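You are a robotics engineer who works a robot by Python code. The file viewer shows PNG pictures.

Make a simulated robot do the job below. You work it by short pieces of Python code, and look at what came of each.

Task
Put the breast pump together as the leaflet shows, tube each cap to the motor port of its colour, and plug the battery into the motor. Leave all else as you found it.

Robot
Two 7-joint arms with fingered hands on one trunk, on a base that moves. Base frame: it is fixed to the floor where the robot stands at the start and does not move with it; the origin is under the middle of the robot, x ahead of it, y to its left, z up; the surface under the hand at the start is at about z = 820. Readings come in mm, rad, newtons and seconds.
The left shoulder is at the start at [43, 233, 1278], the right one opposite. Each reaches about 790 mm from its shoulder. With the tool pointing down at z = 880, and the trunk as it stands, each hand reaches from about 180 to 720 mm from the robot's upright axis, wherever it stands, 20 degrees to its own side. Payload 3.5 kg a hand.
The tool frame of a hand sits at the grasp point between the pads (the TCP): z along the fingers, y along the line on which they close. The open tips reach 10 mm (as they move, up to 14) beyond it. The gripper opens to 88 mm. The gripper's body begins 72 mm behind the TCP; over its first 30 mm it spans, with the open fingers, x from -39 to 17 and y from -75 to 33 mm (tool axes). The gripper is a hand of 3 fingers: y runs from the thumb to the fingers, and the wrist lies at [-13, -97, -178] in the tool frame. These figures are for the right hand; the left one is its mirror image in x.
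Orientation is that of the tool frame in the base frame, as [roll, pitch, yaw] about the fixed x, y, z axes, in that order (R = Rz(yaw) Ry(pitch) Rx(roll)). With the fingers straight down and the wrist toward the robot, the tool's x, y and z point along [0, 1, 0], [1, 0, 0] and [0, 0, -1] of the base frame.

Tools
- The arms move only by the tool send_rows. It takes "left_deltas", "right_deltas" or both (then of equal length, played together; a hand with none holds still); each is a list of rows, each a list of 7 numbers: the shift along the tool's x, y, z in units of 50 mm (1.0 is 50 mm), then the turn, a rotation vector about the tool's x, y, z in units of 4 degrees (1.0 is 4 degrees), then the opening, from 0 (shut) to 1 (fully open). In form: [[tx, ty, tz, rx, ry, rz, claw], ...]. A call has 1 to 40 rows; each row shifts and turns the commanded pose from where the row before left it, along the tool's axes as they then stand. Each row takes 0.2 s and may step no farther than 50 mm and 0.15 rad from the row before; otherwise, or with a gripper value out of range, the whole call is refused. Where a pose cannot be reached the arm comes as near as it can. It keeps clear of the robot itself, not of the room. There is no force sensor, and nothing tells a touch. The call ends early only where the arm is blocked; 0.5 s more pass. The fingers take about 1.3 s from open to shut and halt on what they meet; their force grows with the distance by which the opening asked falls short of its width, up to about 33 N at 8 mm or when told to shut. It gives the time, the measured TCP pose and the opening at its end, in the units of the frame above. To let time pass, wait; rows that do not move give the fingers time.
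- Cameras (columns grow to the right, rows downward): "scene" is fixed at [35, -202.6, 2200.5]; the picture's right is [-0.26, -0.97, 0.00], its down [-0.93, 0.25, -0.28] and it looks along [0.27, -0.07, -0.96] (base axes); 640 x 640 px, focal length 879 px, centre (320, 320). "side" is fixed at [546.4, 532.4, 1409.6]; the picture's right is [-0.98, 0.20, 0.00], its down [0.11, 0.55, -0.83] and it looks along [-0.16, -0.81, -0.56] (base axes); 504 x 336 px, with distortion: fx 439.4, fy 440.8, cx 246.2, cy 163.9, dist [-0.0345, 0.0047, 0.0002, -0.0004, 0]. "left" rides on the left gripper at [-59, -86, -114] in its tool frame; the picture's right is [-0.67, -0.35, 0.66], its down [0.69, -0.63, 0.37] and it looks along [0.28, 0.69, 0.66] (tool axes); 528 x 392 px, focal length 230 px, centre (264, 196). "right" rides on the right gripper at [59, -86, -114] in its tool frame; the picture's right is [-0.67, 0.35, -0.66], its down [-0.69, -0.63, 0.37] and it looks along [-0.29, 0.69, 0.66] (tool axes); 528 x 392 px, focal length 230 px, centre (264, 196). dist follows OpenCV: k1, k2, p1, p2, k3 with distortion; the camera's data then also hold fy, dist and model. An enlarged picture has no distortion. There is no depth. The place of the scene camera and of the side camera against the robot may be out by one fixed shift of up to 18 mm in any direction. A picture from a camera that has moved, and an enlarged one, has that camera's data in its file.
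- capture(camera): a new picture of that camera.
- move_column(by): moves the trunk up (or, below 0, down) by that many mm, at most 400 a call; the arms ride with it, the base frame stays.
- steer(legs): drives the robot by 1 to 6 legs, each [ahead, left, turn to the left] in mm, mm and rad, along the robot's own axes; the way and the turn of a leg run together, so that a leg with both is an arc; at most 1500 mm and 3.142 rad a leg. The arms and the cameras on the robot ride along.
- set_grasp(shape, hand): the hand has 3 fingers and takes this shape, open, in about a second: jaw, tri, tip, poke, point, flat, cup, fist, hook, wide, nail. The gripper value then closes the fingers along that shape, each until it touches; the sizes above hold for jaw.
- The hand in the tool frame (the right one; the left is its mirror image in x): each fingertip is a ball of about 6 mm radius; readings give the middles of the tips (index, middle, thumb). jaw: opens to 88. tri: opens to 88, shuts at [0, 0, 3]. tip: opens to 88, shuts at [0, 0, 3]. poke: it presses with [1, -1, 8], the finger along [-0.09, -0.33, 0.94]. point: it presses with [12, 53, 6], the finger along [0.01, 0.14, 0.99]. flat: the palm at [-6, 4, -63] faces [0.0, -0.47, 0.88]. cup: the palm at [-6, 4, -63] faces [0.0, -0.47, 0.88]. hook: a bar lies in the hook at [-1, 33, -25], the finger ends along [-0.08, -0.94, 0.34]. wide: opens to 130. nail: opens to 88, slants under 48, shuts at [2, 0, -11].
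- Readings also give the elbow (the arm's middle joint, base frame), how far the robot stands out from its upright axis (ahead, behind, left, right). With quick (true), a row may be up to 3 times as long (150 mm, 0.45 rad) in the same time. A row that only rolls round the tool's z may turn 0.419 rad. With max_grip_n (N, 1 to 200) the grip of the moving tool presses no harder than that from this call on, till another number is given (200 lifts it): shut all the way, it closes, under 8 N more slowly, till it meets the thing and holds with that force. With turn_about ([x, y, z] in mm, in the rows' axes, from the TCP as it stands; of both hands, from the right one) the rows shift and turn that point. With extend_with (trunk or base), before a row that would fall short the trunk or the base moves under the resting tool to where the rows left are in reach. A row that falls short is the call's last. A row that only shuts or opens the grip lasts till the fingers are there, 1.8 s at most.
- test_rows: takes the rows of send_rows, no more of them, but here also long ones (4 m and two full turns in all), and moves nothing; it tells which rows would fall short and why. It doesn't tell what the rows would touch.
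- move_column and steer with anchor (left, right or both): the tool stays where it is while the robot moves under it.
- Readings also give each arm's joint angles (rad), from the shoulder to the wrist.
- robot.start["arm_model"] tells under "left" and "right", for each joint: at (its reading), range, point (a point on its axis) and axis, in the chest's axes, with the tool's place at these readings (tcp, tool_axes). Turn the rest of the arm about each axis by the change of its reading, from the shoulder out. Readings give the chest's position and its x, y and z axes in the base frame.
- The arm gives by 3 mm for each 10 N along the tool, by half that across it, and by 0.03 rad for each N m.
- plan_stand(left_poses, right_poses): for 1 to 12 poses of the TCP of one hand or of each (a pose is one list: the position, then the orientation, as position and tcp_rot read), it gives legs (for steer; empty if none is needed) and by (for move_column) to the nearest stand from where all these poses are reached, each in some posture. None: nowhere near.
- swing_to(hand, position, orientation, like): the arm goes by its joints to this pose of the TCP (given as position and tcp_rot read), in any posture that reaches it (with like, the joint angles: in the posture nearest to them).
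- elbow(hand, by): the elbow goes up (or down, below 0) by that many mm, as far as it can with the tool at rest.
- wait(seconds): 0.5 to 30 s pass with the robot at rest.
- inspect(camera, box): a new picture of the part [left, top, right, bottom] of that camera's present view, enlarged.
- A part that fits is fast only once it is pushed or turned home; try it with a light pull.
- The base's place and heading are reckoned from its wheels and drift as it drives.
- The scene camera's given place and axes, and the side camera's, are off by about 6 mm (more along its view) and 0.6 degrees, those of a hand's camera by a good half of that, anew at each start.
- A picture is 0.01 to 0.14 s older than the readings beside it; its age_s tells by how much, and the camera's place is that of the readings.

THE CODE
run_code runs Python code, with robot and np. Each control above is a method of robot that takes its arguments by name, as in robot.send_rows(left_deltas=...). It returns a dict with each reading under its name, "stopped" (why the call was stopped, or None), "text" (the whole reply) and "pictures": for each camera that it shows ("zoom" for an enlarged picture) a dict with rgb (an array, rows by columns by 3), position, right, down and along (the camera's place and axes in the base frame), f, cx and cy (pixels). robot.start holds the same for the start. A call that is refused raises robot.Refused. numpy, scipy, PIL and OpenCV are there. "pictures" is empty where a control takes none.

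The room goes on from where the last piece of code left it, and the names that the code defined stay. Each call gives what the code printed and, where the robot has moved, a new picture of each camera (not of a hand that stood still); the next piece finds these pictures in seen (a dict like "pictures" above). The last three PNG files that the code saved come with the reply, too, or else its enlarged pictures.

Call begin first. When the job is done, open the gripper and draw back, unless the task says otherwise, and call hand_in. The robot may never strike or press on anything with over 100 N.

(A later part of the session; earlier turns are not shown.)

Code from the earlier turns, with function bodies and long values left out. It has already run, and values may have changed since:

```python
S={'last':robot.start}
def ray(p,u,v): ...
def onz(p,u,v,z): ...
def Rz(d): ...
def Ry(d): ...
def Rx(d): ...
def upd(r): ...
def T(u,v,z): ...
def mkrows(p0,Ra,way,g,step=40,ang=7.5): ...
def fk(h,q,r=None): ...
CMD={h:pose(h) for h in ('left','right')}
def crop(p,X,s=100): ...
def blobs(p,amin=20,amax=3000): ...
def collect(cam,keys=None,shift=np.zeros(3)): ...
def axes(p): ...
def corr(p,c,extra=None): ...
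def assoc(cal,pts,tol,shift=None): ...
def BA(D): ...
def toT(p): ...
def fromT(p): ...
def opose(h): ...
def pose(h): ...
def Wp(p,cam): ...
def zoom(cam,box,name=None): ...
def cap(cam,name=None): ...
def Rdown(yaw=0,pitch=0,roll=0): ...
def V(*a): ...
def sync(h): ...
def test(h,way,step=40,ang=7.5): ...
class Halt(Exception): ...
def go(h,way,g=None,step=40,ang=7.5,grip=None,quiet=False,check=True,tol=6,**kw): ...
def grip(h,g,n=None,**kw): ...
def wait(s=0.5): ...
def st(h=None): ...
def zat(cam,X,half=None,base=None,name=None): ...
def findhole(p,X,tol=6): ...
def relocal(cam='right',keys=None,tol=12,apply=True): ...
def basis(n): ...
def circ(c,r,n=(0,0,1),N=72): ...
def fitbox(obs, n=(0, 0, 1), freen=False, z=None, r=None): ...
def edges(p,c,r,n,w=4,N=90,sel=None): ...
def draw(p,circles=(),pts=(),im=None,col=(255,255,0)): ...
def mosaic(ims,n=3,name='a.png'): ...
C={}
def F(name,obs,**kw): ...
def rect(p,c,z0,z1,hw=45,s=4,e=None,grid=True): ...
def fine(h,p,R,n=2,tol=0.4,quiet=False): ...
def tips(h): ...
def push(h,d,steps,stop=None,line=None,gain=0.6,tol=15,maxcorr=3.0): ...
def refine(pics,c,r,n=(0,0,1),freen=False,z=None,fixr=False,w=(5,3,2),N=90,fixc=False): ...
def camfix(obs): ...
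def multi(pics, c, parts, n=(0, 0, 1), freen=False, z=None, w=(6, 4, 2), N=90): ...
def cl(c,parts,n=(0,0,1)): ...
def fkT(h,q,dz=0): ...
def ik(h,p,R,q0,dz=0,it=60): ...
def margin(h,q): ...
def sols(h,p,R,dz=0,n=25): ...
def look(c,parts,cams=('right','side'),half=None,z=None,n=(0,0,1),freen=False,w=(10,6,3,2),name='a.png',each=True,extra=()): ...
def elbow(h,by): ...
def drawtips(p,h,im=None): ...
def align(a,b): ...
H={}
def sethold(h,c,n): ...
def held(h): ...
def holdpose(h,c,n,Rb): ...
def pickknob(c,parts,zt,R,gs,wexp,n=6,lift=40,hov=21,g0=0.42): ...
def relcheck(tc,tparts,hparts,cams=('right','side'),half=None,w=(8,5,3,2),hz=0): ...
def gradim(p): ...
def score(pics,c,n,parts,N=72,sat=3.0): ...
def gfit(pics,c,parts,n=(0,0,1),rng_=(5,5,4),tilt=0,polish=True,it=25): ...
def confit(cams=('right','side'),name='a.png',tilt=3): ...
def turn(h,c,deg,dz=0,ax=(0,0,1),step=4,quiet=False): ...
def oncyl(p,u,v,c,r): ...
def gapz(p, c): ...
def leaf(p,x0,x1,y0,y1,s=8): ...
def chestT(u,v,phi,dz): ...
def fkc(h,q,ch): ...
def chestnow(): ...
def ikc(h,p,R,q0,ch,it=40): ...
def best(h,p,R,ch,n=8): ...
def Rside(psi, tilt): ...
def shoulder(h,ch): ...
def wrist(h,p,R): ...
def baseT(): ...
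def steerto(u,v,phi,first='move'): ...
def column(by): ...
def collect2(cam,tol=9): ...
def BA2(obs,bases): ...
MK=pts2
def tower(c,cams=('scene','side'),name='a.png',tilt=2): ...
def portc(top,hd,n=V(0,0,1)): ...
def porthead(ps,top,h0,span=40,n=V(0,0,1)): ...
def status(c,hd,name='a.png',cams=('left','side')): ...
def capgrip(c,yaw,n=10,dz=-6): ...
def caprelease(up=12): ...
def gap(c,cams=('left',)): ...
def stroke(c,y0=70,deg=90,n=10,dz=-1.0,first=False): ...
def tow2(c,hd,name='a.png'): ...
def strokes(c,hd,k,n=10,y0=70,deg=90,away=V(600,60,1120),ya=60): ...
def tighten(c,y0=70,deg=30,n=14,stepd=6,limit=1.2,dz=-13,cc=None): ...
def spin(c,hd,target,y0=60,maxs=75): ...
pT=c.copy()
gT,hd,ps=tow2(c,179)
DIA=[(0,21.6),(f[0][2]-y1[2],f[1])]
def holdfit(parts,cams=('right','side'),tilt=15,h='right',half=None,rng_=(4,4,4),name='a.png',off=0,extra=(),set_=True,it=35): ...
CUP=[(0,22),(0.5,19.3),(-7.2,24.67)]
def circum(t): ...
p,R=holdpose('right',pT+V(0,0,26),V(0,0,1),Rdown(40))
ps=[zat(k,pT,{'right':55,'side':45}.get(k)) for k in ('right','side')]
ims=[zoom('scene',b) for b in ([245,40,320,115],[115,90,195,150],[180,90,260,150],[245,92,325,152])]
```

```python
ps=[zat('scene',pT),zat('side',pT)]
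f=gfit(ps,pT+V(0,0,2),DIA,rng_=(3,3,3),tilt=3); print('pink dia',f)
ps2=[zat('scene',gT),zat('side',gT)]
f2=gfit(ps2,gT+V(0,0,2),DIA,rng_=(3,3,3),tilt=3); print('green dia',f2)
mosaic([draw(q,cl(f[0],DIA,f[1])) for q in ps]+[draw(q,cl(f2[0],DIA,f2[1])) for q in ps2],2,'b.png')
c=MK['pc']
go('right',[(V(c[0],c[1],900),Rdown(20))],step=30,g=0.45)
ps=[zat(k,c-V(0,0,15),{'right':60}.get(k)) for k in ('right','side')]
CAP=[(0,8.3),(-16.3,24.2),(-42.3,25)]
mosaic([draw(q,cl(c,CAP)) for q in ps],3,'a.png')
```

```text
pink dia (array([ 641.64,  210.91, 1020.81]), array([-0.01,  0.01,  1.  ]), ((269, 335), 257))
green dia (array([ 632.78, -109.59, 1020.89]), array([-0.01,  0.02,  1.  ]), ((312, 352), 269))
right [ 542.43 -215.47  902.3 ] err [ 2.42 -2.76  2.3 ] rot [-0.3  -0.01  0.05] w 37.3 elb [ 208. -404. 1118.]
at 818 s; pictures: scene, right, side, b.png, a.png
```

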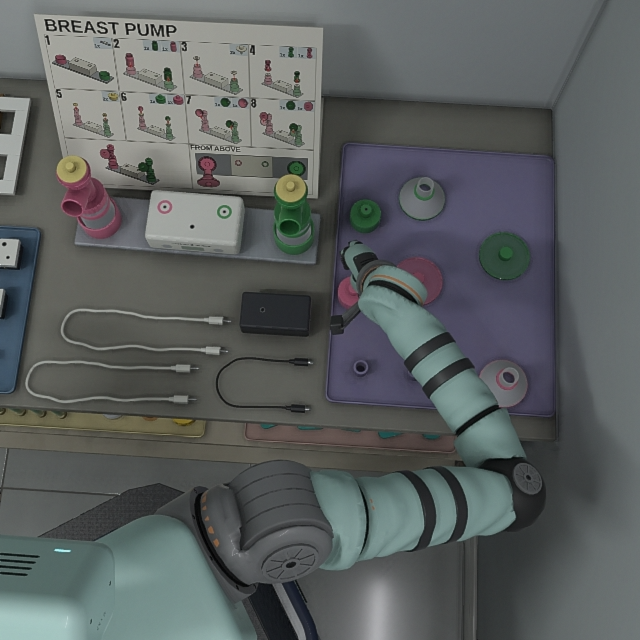

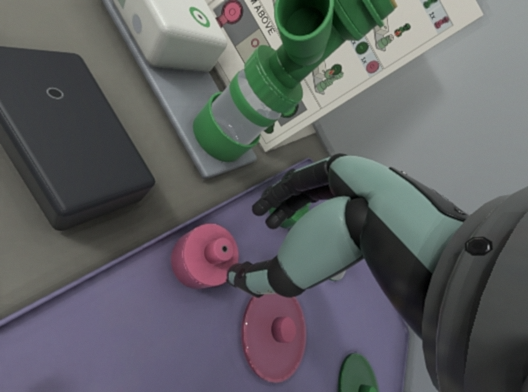

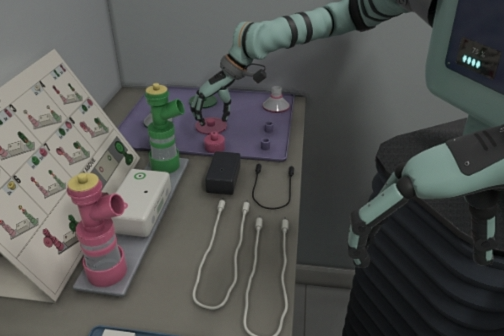

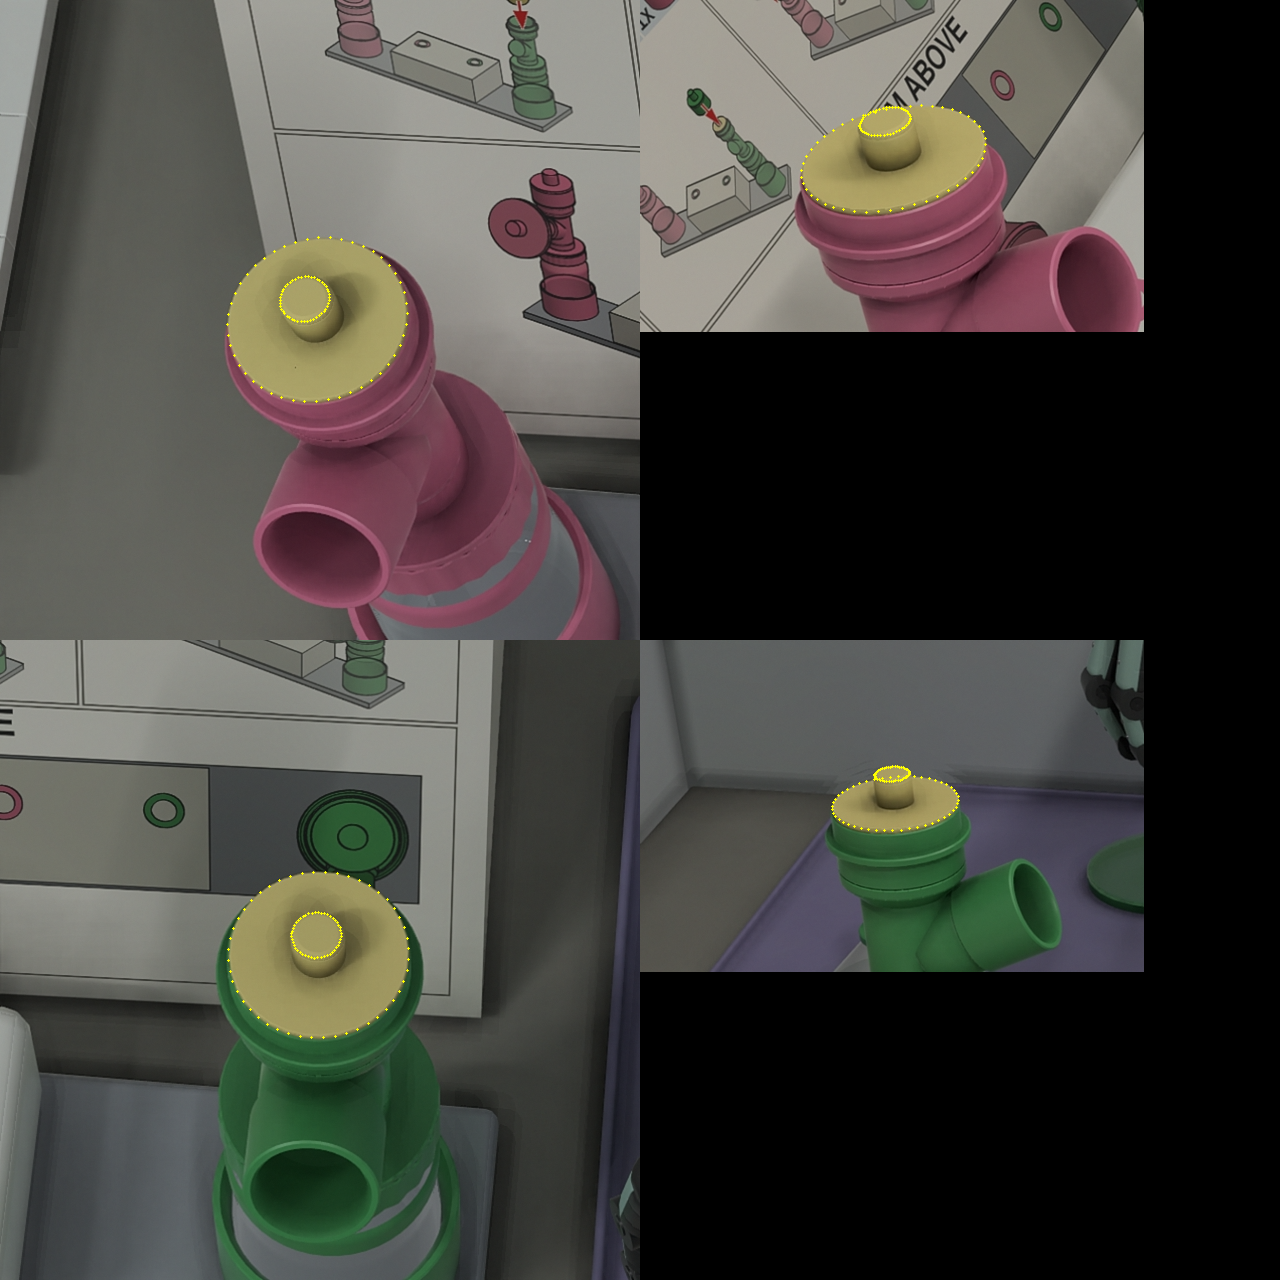

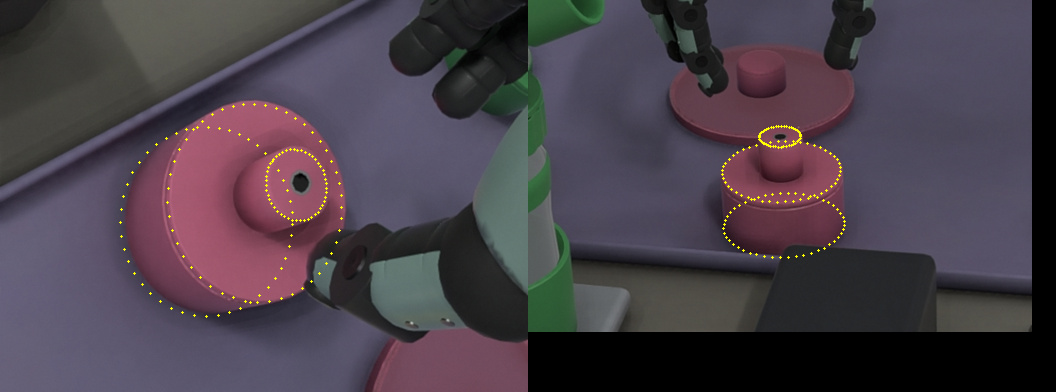

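```python
CAP=[(0,8.3),(-16.3,24.2),(-19.5,24.9),(-42.3,24.7)]
c=MK.pop('pc'); C['pcap']=c.copy()
def picknub(c,zt,R,gs=(0.33,0.25,0.14),n=6,wexp=16,parts=CAP,lift=25,g0=0.45):
    grip('right',g0,quiet=True)
    fine('right',V(c[0],c[1],zt+24),R,n=2)
    p=zat('right',c,55); hl=findhole(p,c); print('hole px',hl)
    try:
        x=onz(p,hl[:2] if not isinstance(hl,tuple) else hl,c[2]); print('seen at',x,'d',x-c)
    except Exception as e: print(e); x=c
    return x
x=picknub(c,860.6,Rdown(20))
```

```text
fine right [ 539.4 -214.1  884.2] err [-0.61 -1.38 -0.4 ] rot [ 0.17  0.03 -0.01] elb [ 207. -399. 1108.]
hole px [262.97 198.59]
onz() missing 1 required positional argument: 'z'
at 820 s; pictures: scene, right, side, 1944_zoom.png
```

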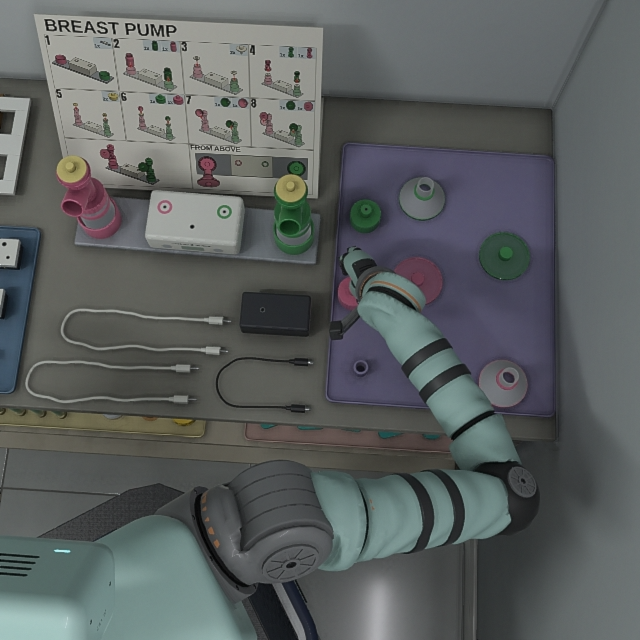

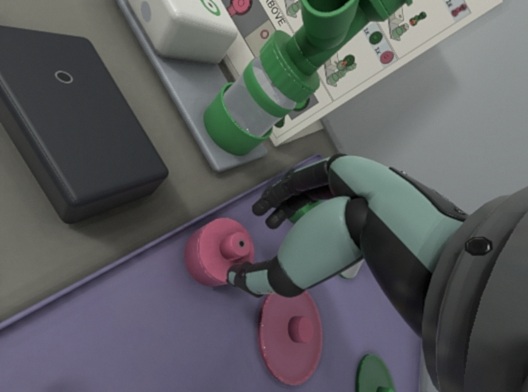

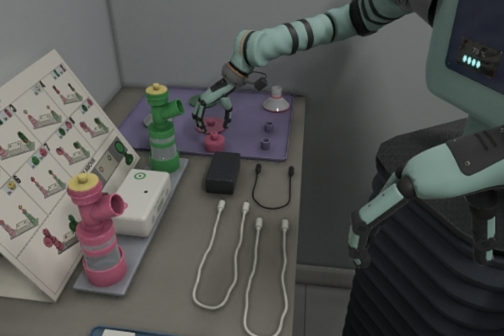

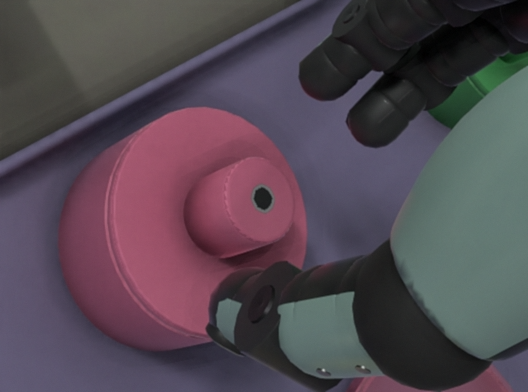

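```python
def holeat(cam,X,half=55,z=None,tol=6):
    p=zat(cam,X,half); h=findhole(p,X,tol)
    return (onz(p,h[0],h[1],X[2] if z is None else z) if h is not None else None),p,h
def picknub(c,zt,R,gs=(0.33,0.25,0.14),n=6,lift=25):
    x,p,h=holeat('right',c); print('seen',x-c)
    t=0.5*(x+c); t[2]=zt; t=t-R@V(0,0.8,0)
    go('right',(t+V(0,0,10),R),step=8,quiet=True); fine('right',t,R,n=1)
    if abs(pose('right')[0][2]-zt)>0.6: go('right',(CMD['right'][0]+V(0,0,zt-pose('right')[0][2]),None),check=False)
    for g in gs: r=grip('right',g,n,quiet=True)
    print(r['right_width'],tips('right').tolist(),circum(tips('right')))
    r=grip('right',0.05,10,quiet=True); print(r['right_width'],tips('right').tolist())
    p,R=pose('right'); cc=circum(tips('right'))[0]; H['right']=(V(cc[0],cc[1],p[2]-c[2]),V(0,0,-1))
    go('right',(CMD['right'][0]+V(0,0,lift),None),step=6); print(S['last']['right_width'],tips('right').tolist(),circum(tips('right')))
picknub(c,860.6,Rdown(20))
f,ps=holdfit(CAP,cams=('right','side'),tilt=8,off=-18,set_=False,half={'right':60})
```

```text
seen [-0.57 -0.24  0.  ]
fine right [ 538.12 -213.17  859.9 ] err [-0.85 -0.06 -0.7 ] rot [-0.21  0.08  0.56] elb [ 202. -394. 1095.]
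right [ 538.12 -213.17  860.1 ] err [ 0.   0.  -0.5] rot [-0.11 -0.04 -0.  ] w 37.3 elb [ 202. -394. 1095.]
12.9 [[6.8, 13.3, 3.4], [-6.6, 12.6, 3.0], [0.0, -11.1, 1.8]] (array([0.68, 1.86]), np.float64(12.975993155898868))
13.6 [[7.8, 12.9, 3.4], [-8.0, 11.9, 3.3], [0.0, -11.1, 1.8]]
right [ 539.65 -213.9   886.  ] err [ 1.53 -0.73  0.4 ] rot [ 0.   -0.   -0.11] w 13.7 elb [ 203. -398. 1110.]
13.7 [[6.4, 13.2, 2.9], [-8.0, 11.9, 3.3], [0.0, -11.1, 1.8]] (array([0.17, 1.85]), np.float64(12.95012793143291))
held [ 540.27 -213.14  892.75] d [-1.06 -0.48  0.61] n deg [ 0.57  1.41 57.28] ((352, 451), 299)
at 827 s; pictures: scene, right, side, a.png
```

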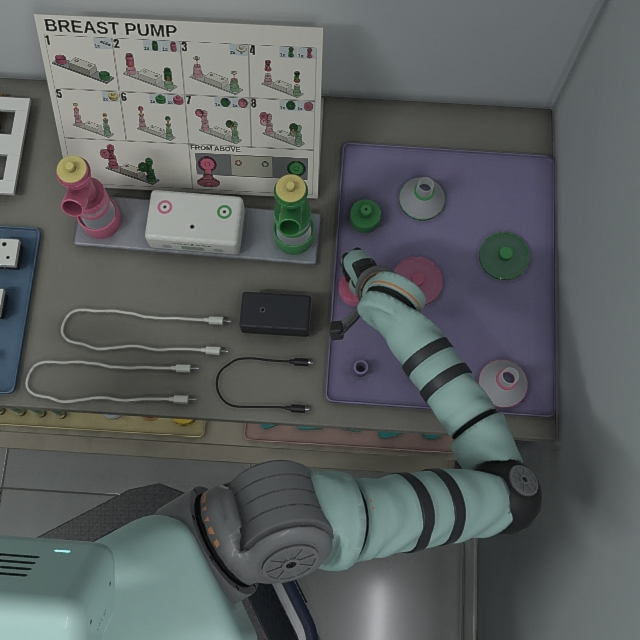

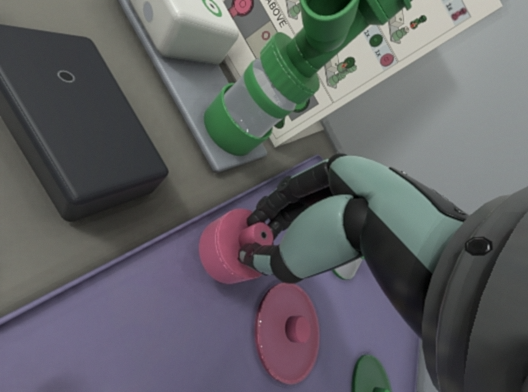

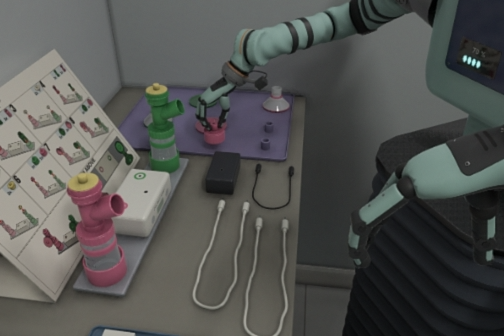

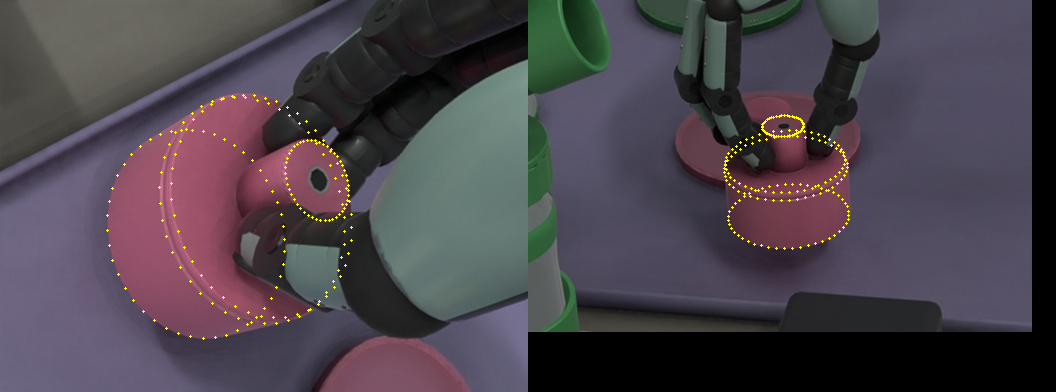

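```python
H['right']=(V(0.3,1.2,-6.4),V(0,0,-1))
way=[(V(535,-215,980),Rdown(20)),(V(520,-200,1095),Rdown(20)),(V(580,-40,1098),Rdown(30)),(V(642,211,1095),Rdown(40)),(V(642,211,1082),Rdown(40))]
print(test('right',way))
go('right',way,step=30)
pD=V(641.8,210.9,1020.85); gD=V(632.85,-109.5,1020.9)
TOP=[(0,21.6),(-9.1,24.67),(-19,22.3)]
p,R=holdpose('right',pD+V(0,0,42.3+15),V(0,0,1),Rdown(40))
fine('right',p,R)
def rel2(tc,tparts,hparts,cams=('right','side'),half={'right':75,'side':55},tn=V(0,0,1),tilt=5,name='a.png',mid=None):
    c,n=held('right'); m=(c+tc)/2 if mid is None else mid
    ps=[zat(k,m,half.get(k)) for k in cams]; qs=[]
    for k,p in zip(cams,ps):
        q=dict(p)
        if k in ('right','left'):
            f=gfit([p],tc,tparts,n=tn,rng_=(4,4,4),it=25); q['position']=p['position']+(tc-f[0]); print(' target by',k,f[0]-tc,f[2])
        qs.append(q)
    ft=gfit(qs,tc,tparts,n=tn,rng_=(2,2,2),it=15); print(' target',ft[0]-tc,ft[2])
    fh=gfit(qs,c,hparts,n=n,rng_=(4,4,4),tilt=tilt,it=35); print(' held',fh[0],'pred err',fh[0]-c,'n',fh[1]*57.3,fh[2])
    mosaic([draw(q,cl(fh[0],hparts,fh[1])+cl(ft[0],tparts,tn)) for q in qs],3,name)
    return fh,ft,qs
fh,ft,qs=rel2(pD,TOP,CAP)
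print('bottom rel',fh[0]-42.3*fh[1]-ft[0])
```

```text
every row is in reach
right [ 643.93  211.83 1082.3 ] err [1.93 0.83 0.3 ] rot [-0.24 -0.25 -0.07] w 13.7 elb [ 459. -108. 1169.]
fine right [ 641.15  209.79 1072.4 ] err [ 0.08 -0.11  0.65] rot [ 0.18 -0.12 -0.19] elb [ 457. -112. 1163.]
 target by right [ 1.14 -2.07  3.77] ((82, 111), 99)
 target [-0.03  0.02  0.03] ((157, 253), 189)
 held [ 640.17  212.78 1079.13] pred err [-1.7   2.02  0.32] n [-0.6   1.45 57.28] ((245, 407), 297)
bottom rel [-1.16  0.79 15.96]
at 834 s; pictures: scene, right, side, a.png
```

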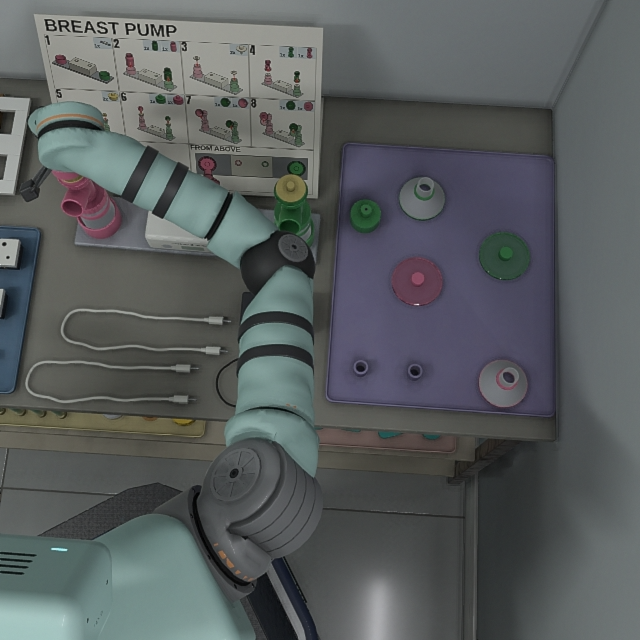

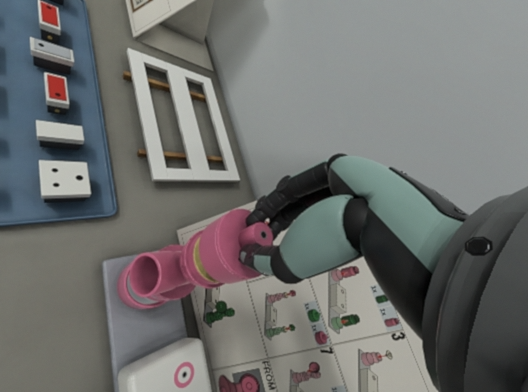

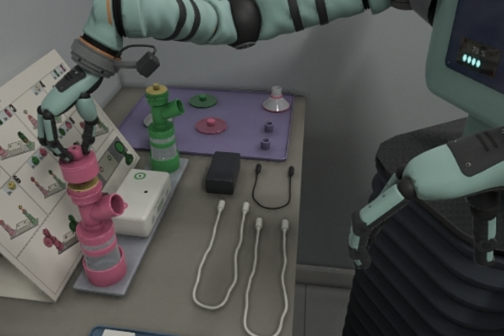

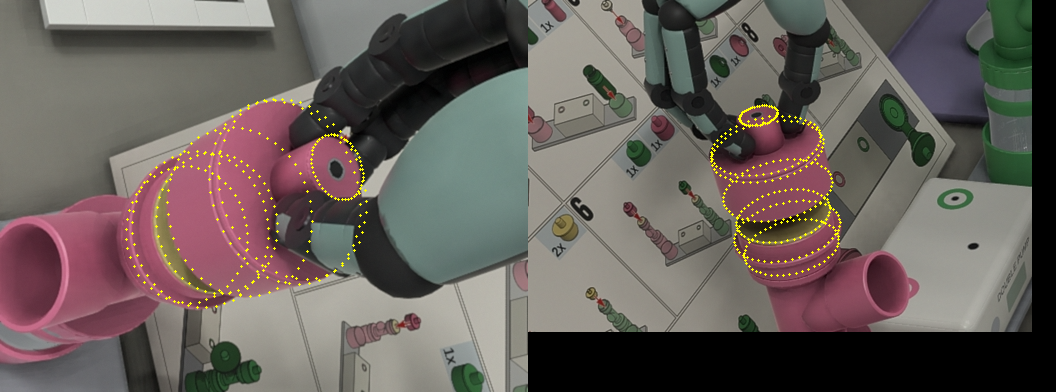

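```python
sethold('right',fh[0],fh[1])
p,R=holdpose('right',pD+V(0,0,42.3+4),V(0,0,1),Rdown(40))
fine('right',p+V(0,0,8),R,n=1); fine('right',p,R)
fh,ft,qs=rel2(pD,TOP[1:],CAP,half={'right':70,'side':45})
print('bottom rel',fh[0]-42.3*fh[1]-ft[0])
```

```text
in hand [ 2.94  1.19 -6.72] [ 0.03  0.01 -1.  ]
fine right [ 642.35  208.19 1068.2 ] err [-0.37  0.12 -0.14] rot [-0.25 -0.35  0.09] elb [ 457. -119. 1159.]
fine right [ 641.99  207.11 1061.2 ] err [-0.73 -0.97  0.86] rot [ 0.13  0.27 -0.31] elb [ 454. -118. 1157.]
 target by right [ 0.38 -2.52  1.06] ((52, 75), 64)
 target [ 0.18  0.03 -0.4 ] ((122, 151), 115)
 held [ 642.96  211.3  1067.11] pred err [ 1.85  1.38 -0.91] n [ 1.49  0.08 57.28] ((274, 414), 290)
bottom rel [-0.12  0.31  4.37]
at 836 s; pictures: scene, right, side, a.png
```

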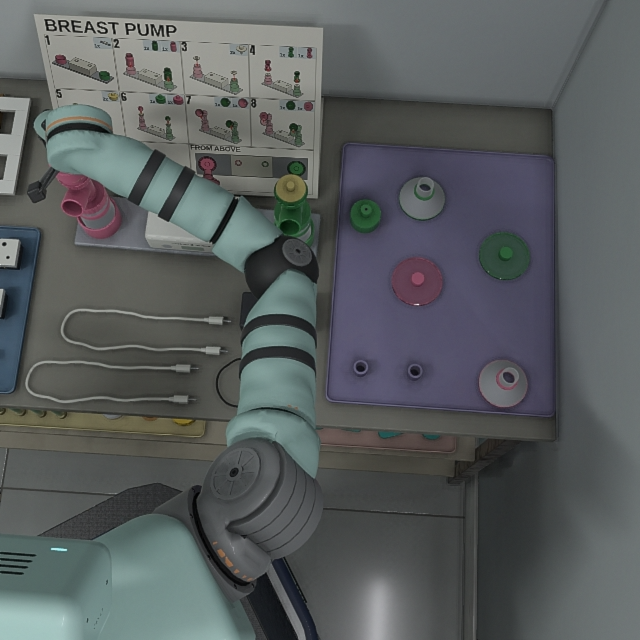

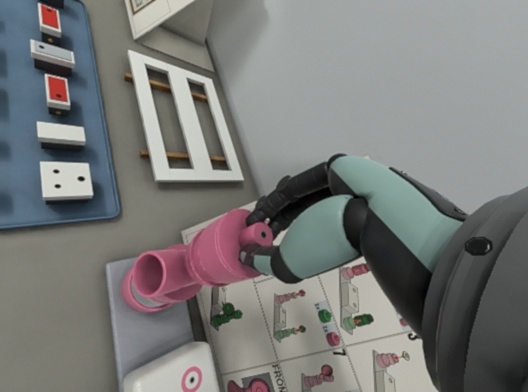

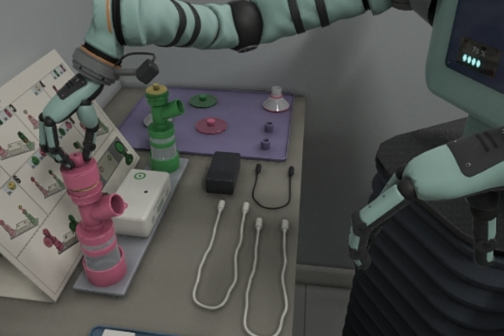

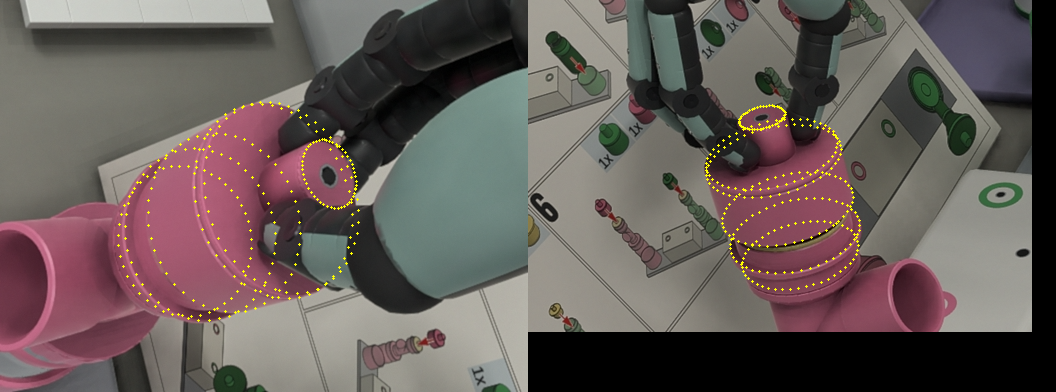

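```python
line=pose('right')[0]+V(0,0.3,0)
push('right',(0,0,-1),[2,2,2,2,2,2,1.5,1.5,1.5,1.5],stop=3,line=line)
ps=[zat(k,pD+V(0,0,10),{'right':70,'side':45}.get(k)) for k in ('right','side')]
mosaic([draw(q,[]) for q in ps],3,'a.png')
```

```text
meas [ 642.62  207.12 1060.6 ] lag 1.4 side [ 0.63 -0.29  0.  ] rot [0. 0. 0.] w 11.9 tipz [2.3 2.9 2.2]
meas [ 643.18  207.64 1058.4 ] lag 1.2 side [1.19 0.23 0.  ] rot [0. 0. 0.] w 11.9 tipz [2.3 2.9 2.2]
meas [ 641.66  209.54 1056.6 ] lag 1.4 side [-0.33  2.13  0.  ] rot [0. 0. 0.] w 12.5 tipz [2.7 2.9 2.2]
meas [ 642.09  206.51 1053.1 ] lag -0.1 side [ 0.11 -0.9   0.  ] rot [0. 0. 0.] w 12.9 tipz [2.7 2.9 2.2]
meas [ 642.39  207.47 1050.5 ] lag -0.7 side [0.41 0.05 0.  ] rot [0. 0. 0.] w 12.9 tipz [2.7 2.9 2.2]
meas [ 640.26  206.61 1051.  ] lag 1.8 side [-1.73 -0.8   0.  ] rot [0. 0. 0.] w 12.9 tipz [2.7 2.9 2.2]
meas [ 641.99  208.92 1048.6 ] lag 0.9 side [0.  1.5 0. ] rot [0. 0. 0.] w 13.0 tipz [2.7 2.9 2.2]
meas [ 640.99  206.02 1047.3 ] lag 1.1 side [-0.99 -1.39  0.  ] rot [ 0.07 -0.09 -0.  ] w 12.9 tipz [2.7 3.3 2.2]
meas [ 641.44  207.45 1048.9 ] lag 4.2 side [-0.54  0.04  0.  ] rot [ 0.07 -0.09 -0.  ] w 12.2 tipz [2.7 3.3 1.7]
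at 841 s; pictures: scene, right, side, a.png
```

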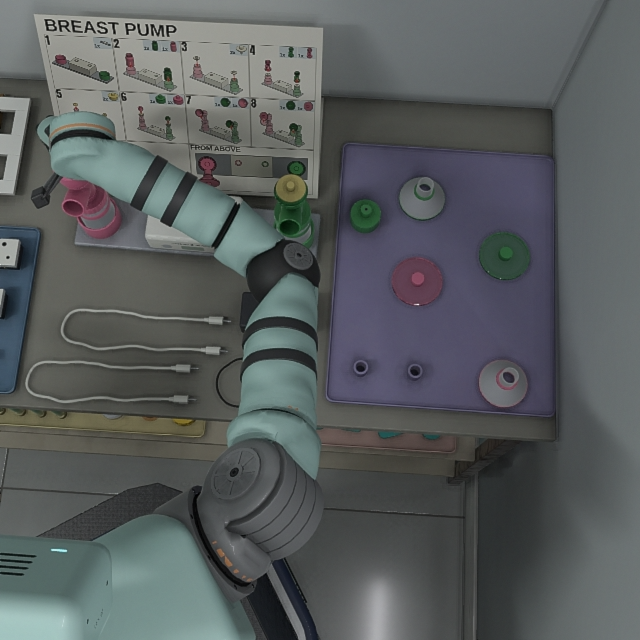

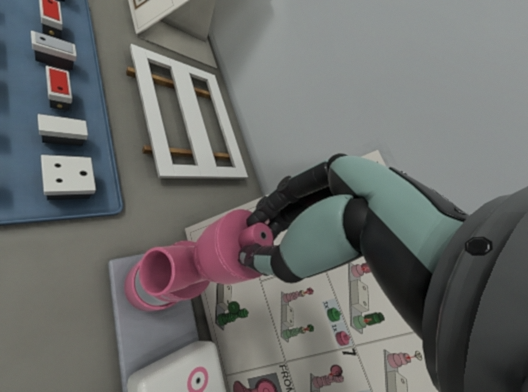

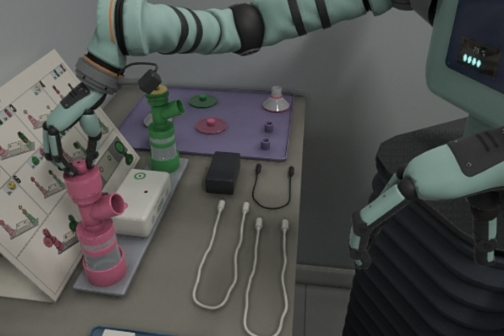

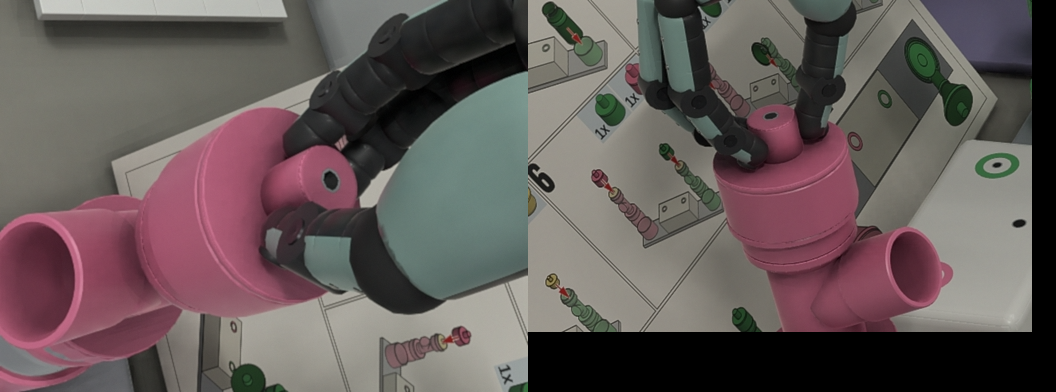

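```python
push('right',(0,0,-1),[1.5,1.5,1.5],stop=7.5,line=line)
def holez(X,cams=('side',)):
    out=[]
    for k in cams:
        p=zat(k,X,30); h=findhole(p,X,8)
        if h is None: out.append(None); continue
        o=p['position']; d=ray(p,h[0],h[1]); d=d[1] if isinstance(d,tuple) else d
        t=((X-o)[:2]@d[:2])/(d[:2]@d[:2]); out.append(o+t*d)
    return out
print('hole',holez(V(642,211,1054.5)))
pz=pose('right')[0][2]
go('right',(V(*CMD['right'][0][:2],pz+0.5),None),step=3,check=False)
b0=zat('side',V(642,211,960),70)
go('right',(CMD['right'][0]+V(0,0,6),None),step=2,check=False)
b1=zat('side',V(642,211,960),70)
print('hole',holez(V(642,211,1060)))
mosaic([draw(q,[]) for q in (b0,b1)],3,'a.png')
```

```text
meas [ 641.69  207.65 1048.8 ] lag 5.6 side [-0.29  0.23  0.  ] rot [ 0.07 -0.09 -0.  ] w 12.1 tipz [2.7 3.3 1.7]
meas [ 641.77  207.14 1048.7 ] lag 7.0 side [-0.22 -0.27  0.  ] rot [ 0.1  -0.21 -0.01] w 12.1 tipz [2.7 3.3 1.7]
meas [ 641.7   207.33 1048.5 ] lag 8.3 side [-0.29 -0.08  0.  ] rot [-0.18 -0.15  0.17] w 12.2 tipz [2.7 2.3 1.7]
hole [array([ 641.63,  210.76, 1054.1 ])]
right [ 643.6   207.36 1048.3 ] err [ 0.55  0.39 -0.7 ] rot [-0.35 -0.21  0.  ] w 12.2 elb [ 453. -120. 1150.]
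right [ 642.44  208.23 1056.5 ] err [-0.61  1.25  1.5 ] rot [-0.35 -0.21  0.  ] w 12.2 elb [ 457. -119. 1154.]
hole [array([ 642.36,  211.24, 1061.57])]
at 845 s; pictures: scene, right, side, a.png
```

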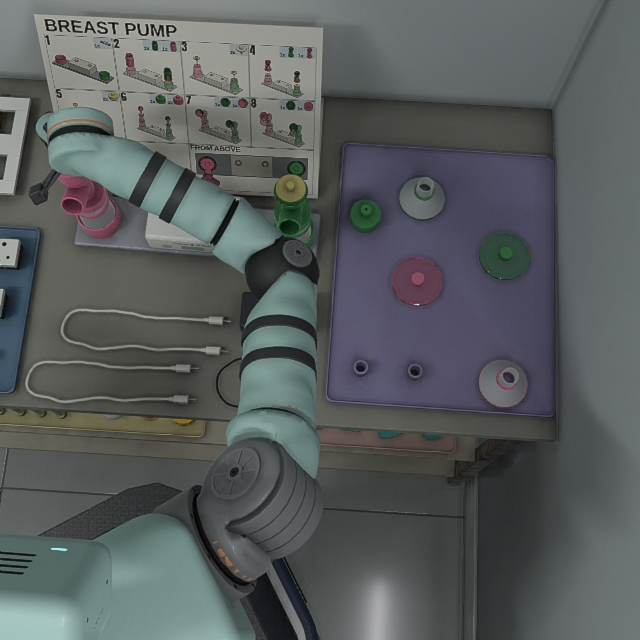

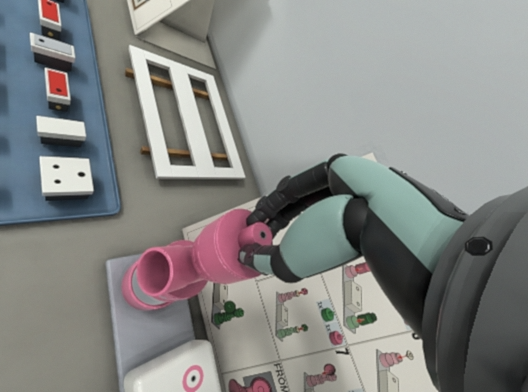

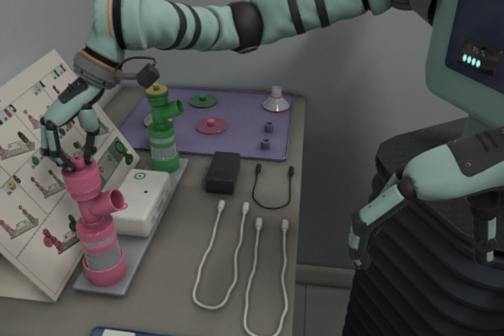

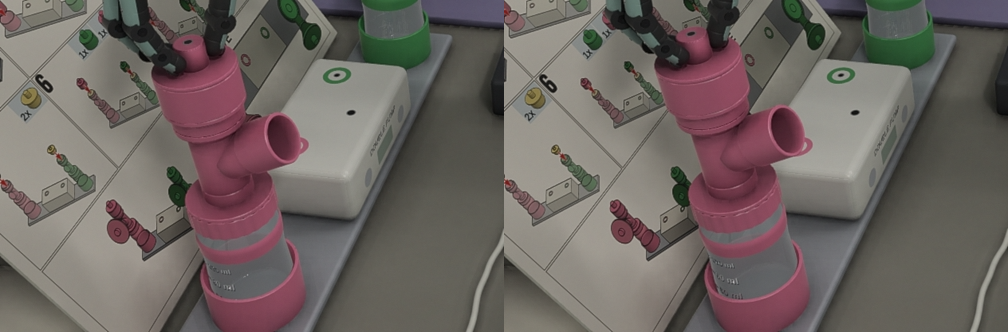

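```python
go('right',(CMD['right'][0]+V(-1.0,0,-3),None),step=2,check=False)
push('right',(0,0,-1),[2,2,1.5,1.5],stop=2.0,line=V(641.3,208.0,1050))
go('right',(CMD['right'][0]+V(0,0,1.5),None),check=False)
grip('right',0.25,quiet=True); grip('right',0.42)
go('right',(CMD['right'][0]+V(0,0,40),None),step=10)
c=MK.pop('gc'); C['gcap']=c.copy()
way=[(V(580,-40,1098),Rdown(30)),(V(600,-230,1090),Rdown(20)),(V(c[0],c[1]-15,1000),Rdown(10)),(V(c[0],c[1],900),Rdown(10))]
print(test('right',way))
go('right',way[:2],step=35)
TOW2=[(35.2,8.3),(18.9,24.2),(15.7,24.9),(-7.2,24.67),(-83.9,28.1),(-100.85,28.06)]
TOW=TOW2
pT,phd,ps=tow2(pT,178)
```

```text
right [ 642.9   207.54 1052.  ] err [ 0.85  0.56 -0.  ] rot [-0.35 -0.21  0.  ] w 12.2 elb [ 454. -121. 1152.]
meas [ 641.25  207.7  1050.3 ] lag 0.3 side [-0.05 -0.3   0.  ] rot [-0.35 -0.21  0.  ] w 12.2 tipz [2.7 3.8 2.3]
meas [ 642.06  208.41 1048.3 ] lag 0.3 side [0.76 0.41 0.  ] rot [-0.46 -0.16  0.  ] w 11.3 tipz [2.7 2.6 3.5]
meas [ 640.51  208.29 1047.7 ] lag 1.2 side [-0.79  0.29  0.  ] rot [-0.35 -0.29  0.  ] w 12.2 tipz [2.7 2.6 2.9]
meas [ 640.95  208.55 1047.3 ] lag 2.3 side [-0.35  0.55  0.  ] rot [-0.35 -0.29  0.06] w 11.9 tipz [2.7 2.6 2.2]
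right [ 640.94  207.38 1047.5 ] err [-0.2   0.37  1.  ] rot [-0.35 -0.29  0.  ] w 11.8 elb [ 455. -118. 1150.]
right [ 640.98  206.97 1047.3 ] err [-0.16 -0.04  0.8 ] rot [-0.43 -0.2   0.06] w 37.3 elb [ 454. -120. 1149.]
right [ 641.17  206.72 1088.3 ] err [ 0.03 -0.29  1.8 ] rot [-0.29 -0.01  0.12] w 37.3 elb [ 460. -113. 1172.]
every row is in reach
right [ 600.5  -230.74 1090.8 ] err [ 0.5  -0.74  0.8 ] rot [-0.29 -0.38  0.1 ] w 37.2 elb [ 274. -406. 1176.]
top [ 638.67  211.94 1018.89] tilt [-0.44  0.24] ((289, 449), 377) port (np.float64(175.0), 302)
at 856 s; pictures: scene, right, side, a.png
```

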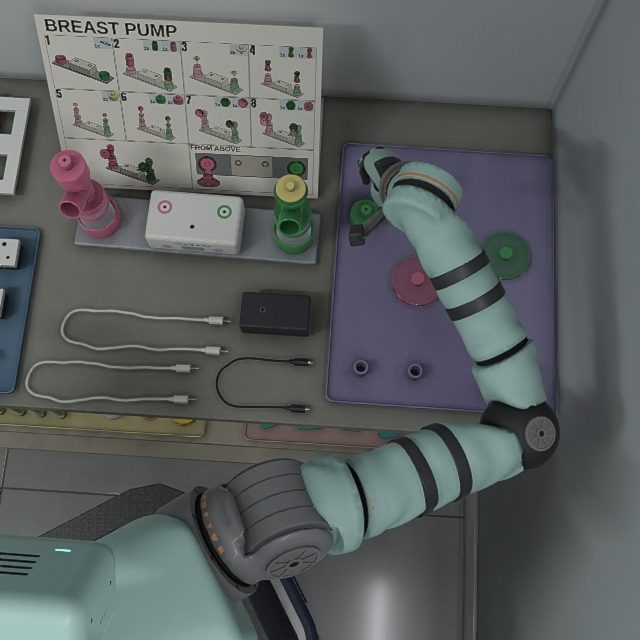

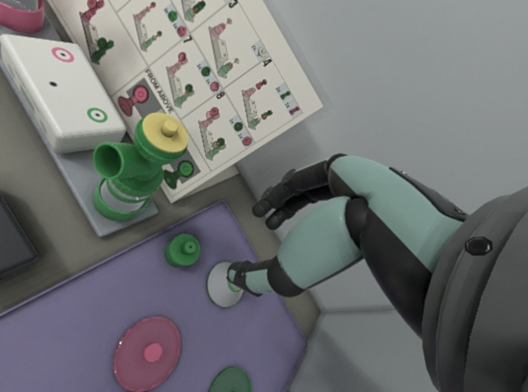

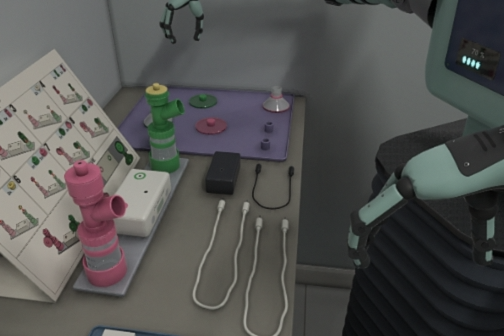

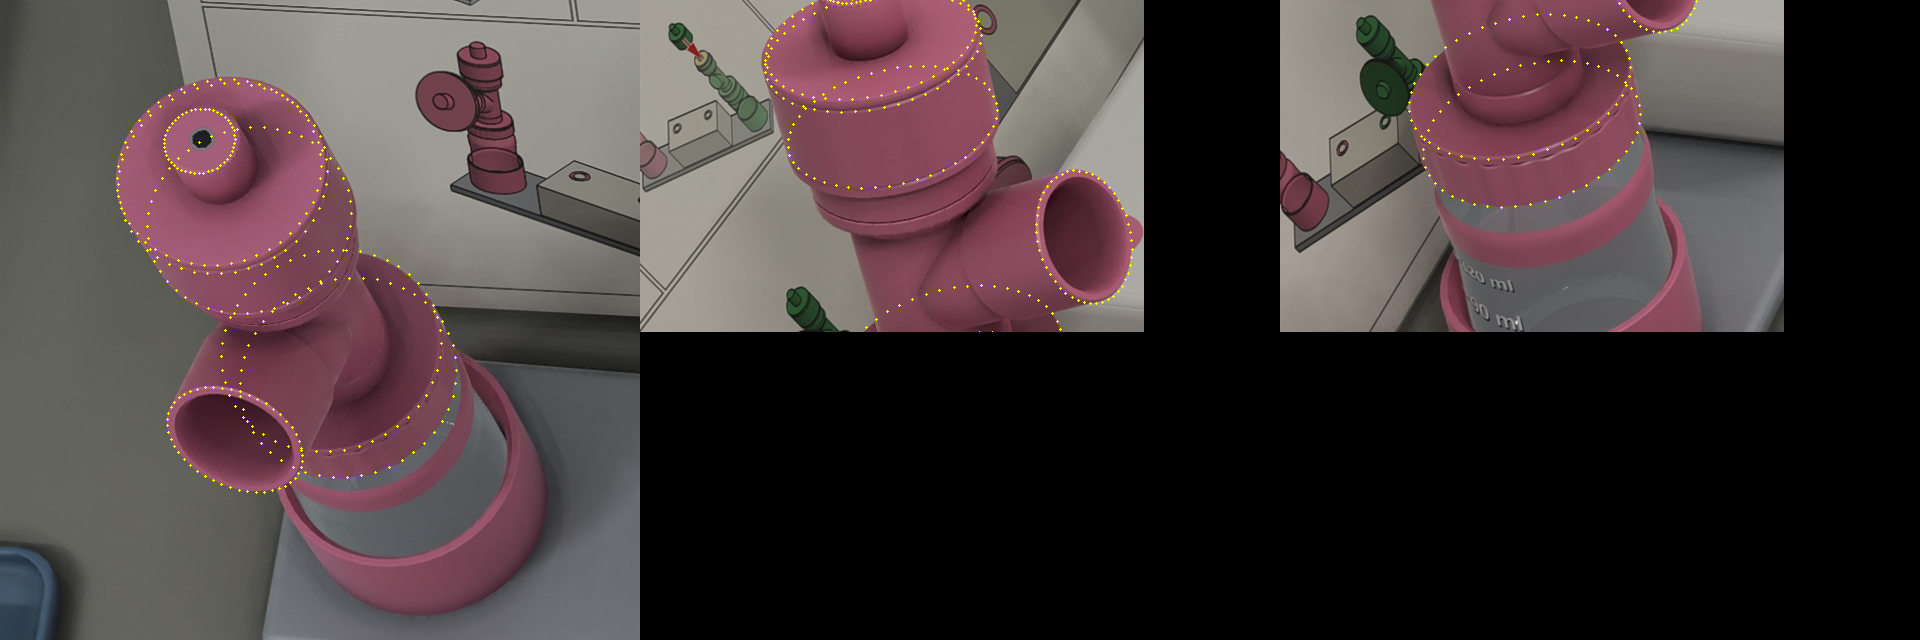

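```python
c=C['gcap']
way=[(V(c[0]-10,c[1]-15,1000),Rdown(20)),(V(c[0],c[1],920),Rdown(20)),(V(c[0],c[1],886),Rdown(20))]
print(test('right',way))
go('right',way,step=25,g=0.45)
fine('right',V(c[0],c[1],884.6),Rdown(20))
picknub(c,860.6,Rdown(20))
f,ps=holdfit(CAP,cams=('right',),tilt=8,off=-18,set_=False,half={'right':60})
```

```text
every row is in reach
right [ 677.3  -223.62  888.  ] err [2.18 0.9  2.  ] rot [-0.2  -0.11  0.05] w 39.1 elb [ 306. -326. 1080.]
fine right [ 676.16 -224.02  885.9 ] err [1.04 0.5  1.3 ] rot [ 0.29 -0.11  0.16] elb [ 308. -329. 1077.]
seen [ 1.3  -0.03  0.  ]
fine right [ 675.36 -225.05  861.8 ] err [ 0.34 -0.24  1.2 ] rot [-0.25  0.01 -0.41] elb [ 304. -325. 1070.]
right [ 674.64 -225.41  859.6 ] err [-0.72 -0.36 -1.  ] rot [ 0.04 -0.12  0.  ] w 39.2 elb [ 306. -321. 1071.]
17.2 [[6.7, 13.2, 2.3], [-8.0, 13.5, 2.1], [0.1, -10.9, 2.3]] (array([-0.88,  2.32]), np.float64(13.256680075823667))
15.3 [[7.5, 13.6, 3.0], [-8.2, 12.9, 2.5], [0.1, -10.9, 2.3]]
right [ 675.35 -224.73  884.9 ] err [-0.01  0.32 -0.7 ] rot [0. 0. 0.] w 14.6 elb [ 303. -329. 1079.]
14.6 [[7.6, 13.2, 2.7], [-8.2, 12.9, 2.5], [0.4, -9.8, 2.7]] (array([-0.11,  2.99]), np.float64(12.796393404103378))
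held [ 677.32 -223.43  890.51] d [-0.31  0.32 -1.09] n deg [ 0.03  1.72 57.27] ((169, 206), 152)
at 867 s; pictures: scene, right, side, a.png
```

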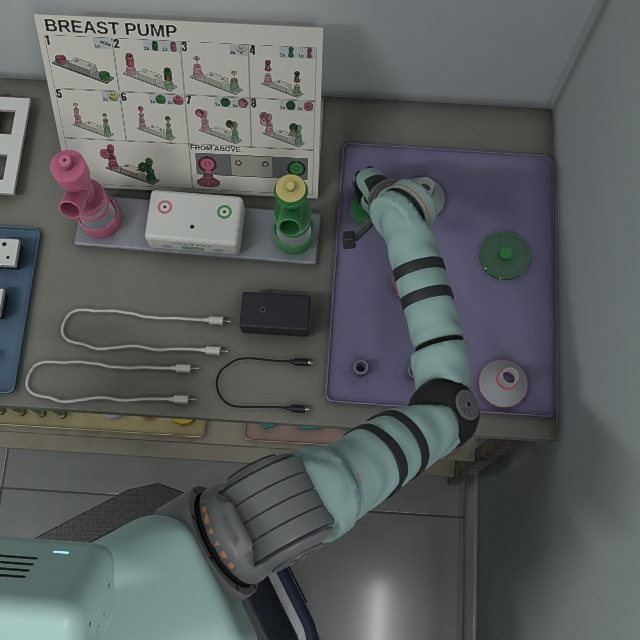

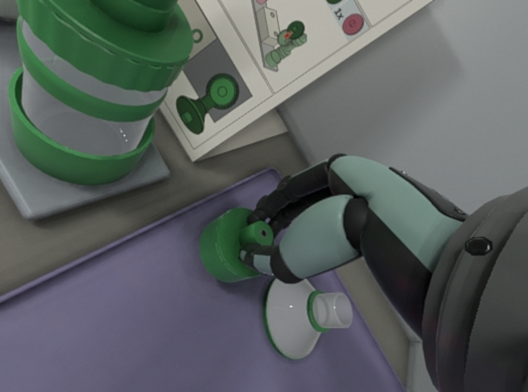

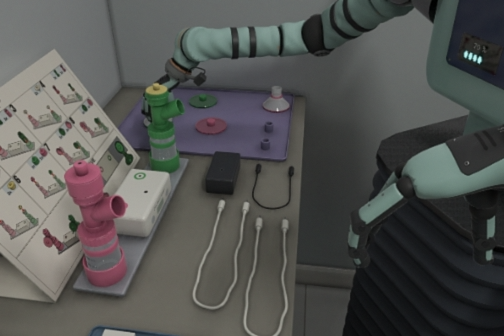

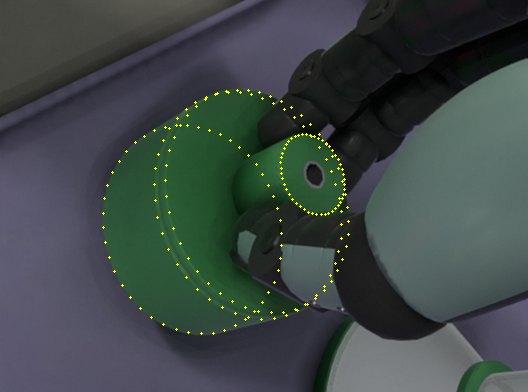

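```python
H['right']=(V(0.3,2.0,-6.0),V(0.015,0,-1))
way=[(V(670,-232,980),Rdown(20)),(V(650,-225,1092),Rdown(20)),(V(633,-110,1092),Rdown(20)),(V(633,-110,1080),Rdown(20))]
print(test('right',way))
go('right',way,step=25)
p,R=holdpose('right',gD+V(0,0,42.3+15),V(0,0,1),Rdown(20))
fine('right',p,R)
fh,ft,qs=rel2(gD,TOP,CAP,half={'right':75,'side':32})
print('bottom rel',fh[0]-42.3*fh[1]-ft[0])
```

```text
every row is in reach
right [ 632.1  -111.57 1078.7 ] err [-0.9  -1.57 -1.3 ] rot [-0.36  0.33  0.16] w 14.3 elb [ 351. -359. 1196.]
fine right [ 631.44 -111.49 1071.7 ] err [ 0.39 -1.11 -0.5 ] rot [ 0.19 -0.03  0.1 ] elb [ 348. -361. 1188.]
 target by right [ 0.78 -0.42  1.98] ((69, 99), 90)
 target [ 0.22 -0.82 -0.61] ((147, 217), 194)
 held [ 632.21 -107.86 1078.03] pred err [-1.03  2.77  0.33] n [ 1.46 -1.18 57.27] ((288, 428), 281)
bottom rel [-1.94  3.33 15.46]
at 871 s; pictures: scene, right, side, a.png
```

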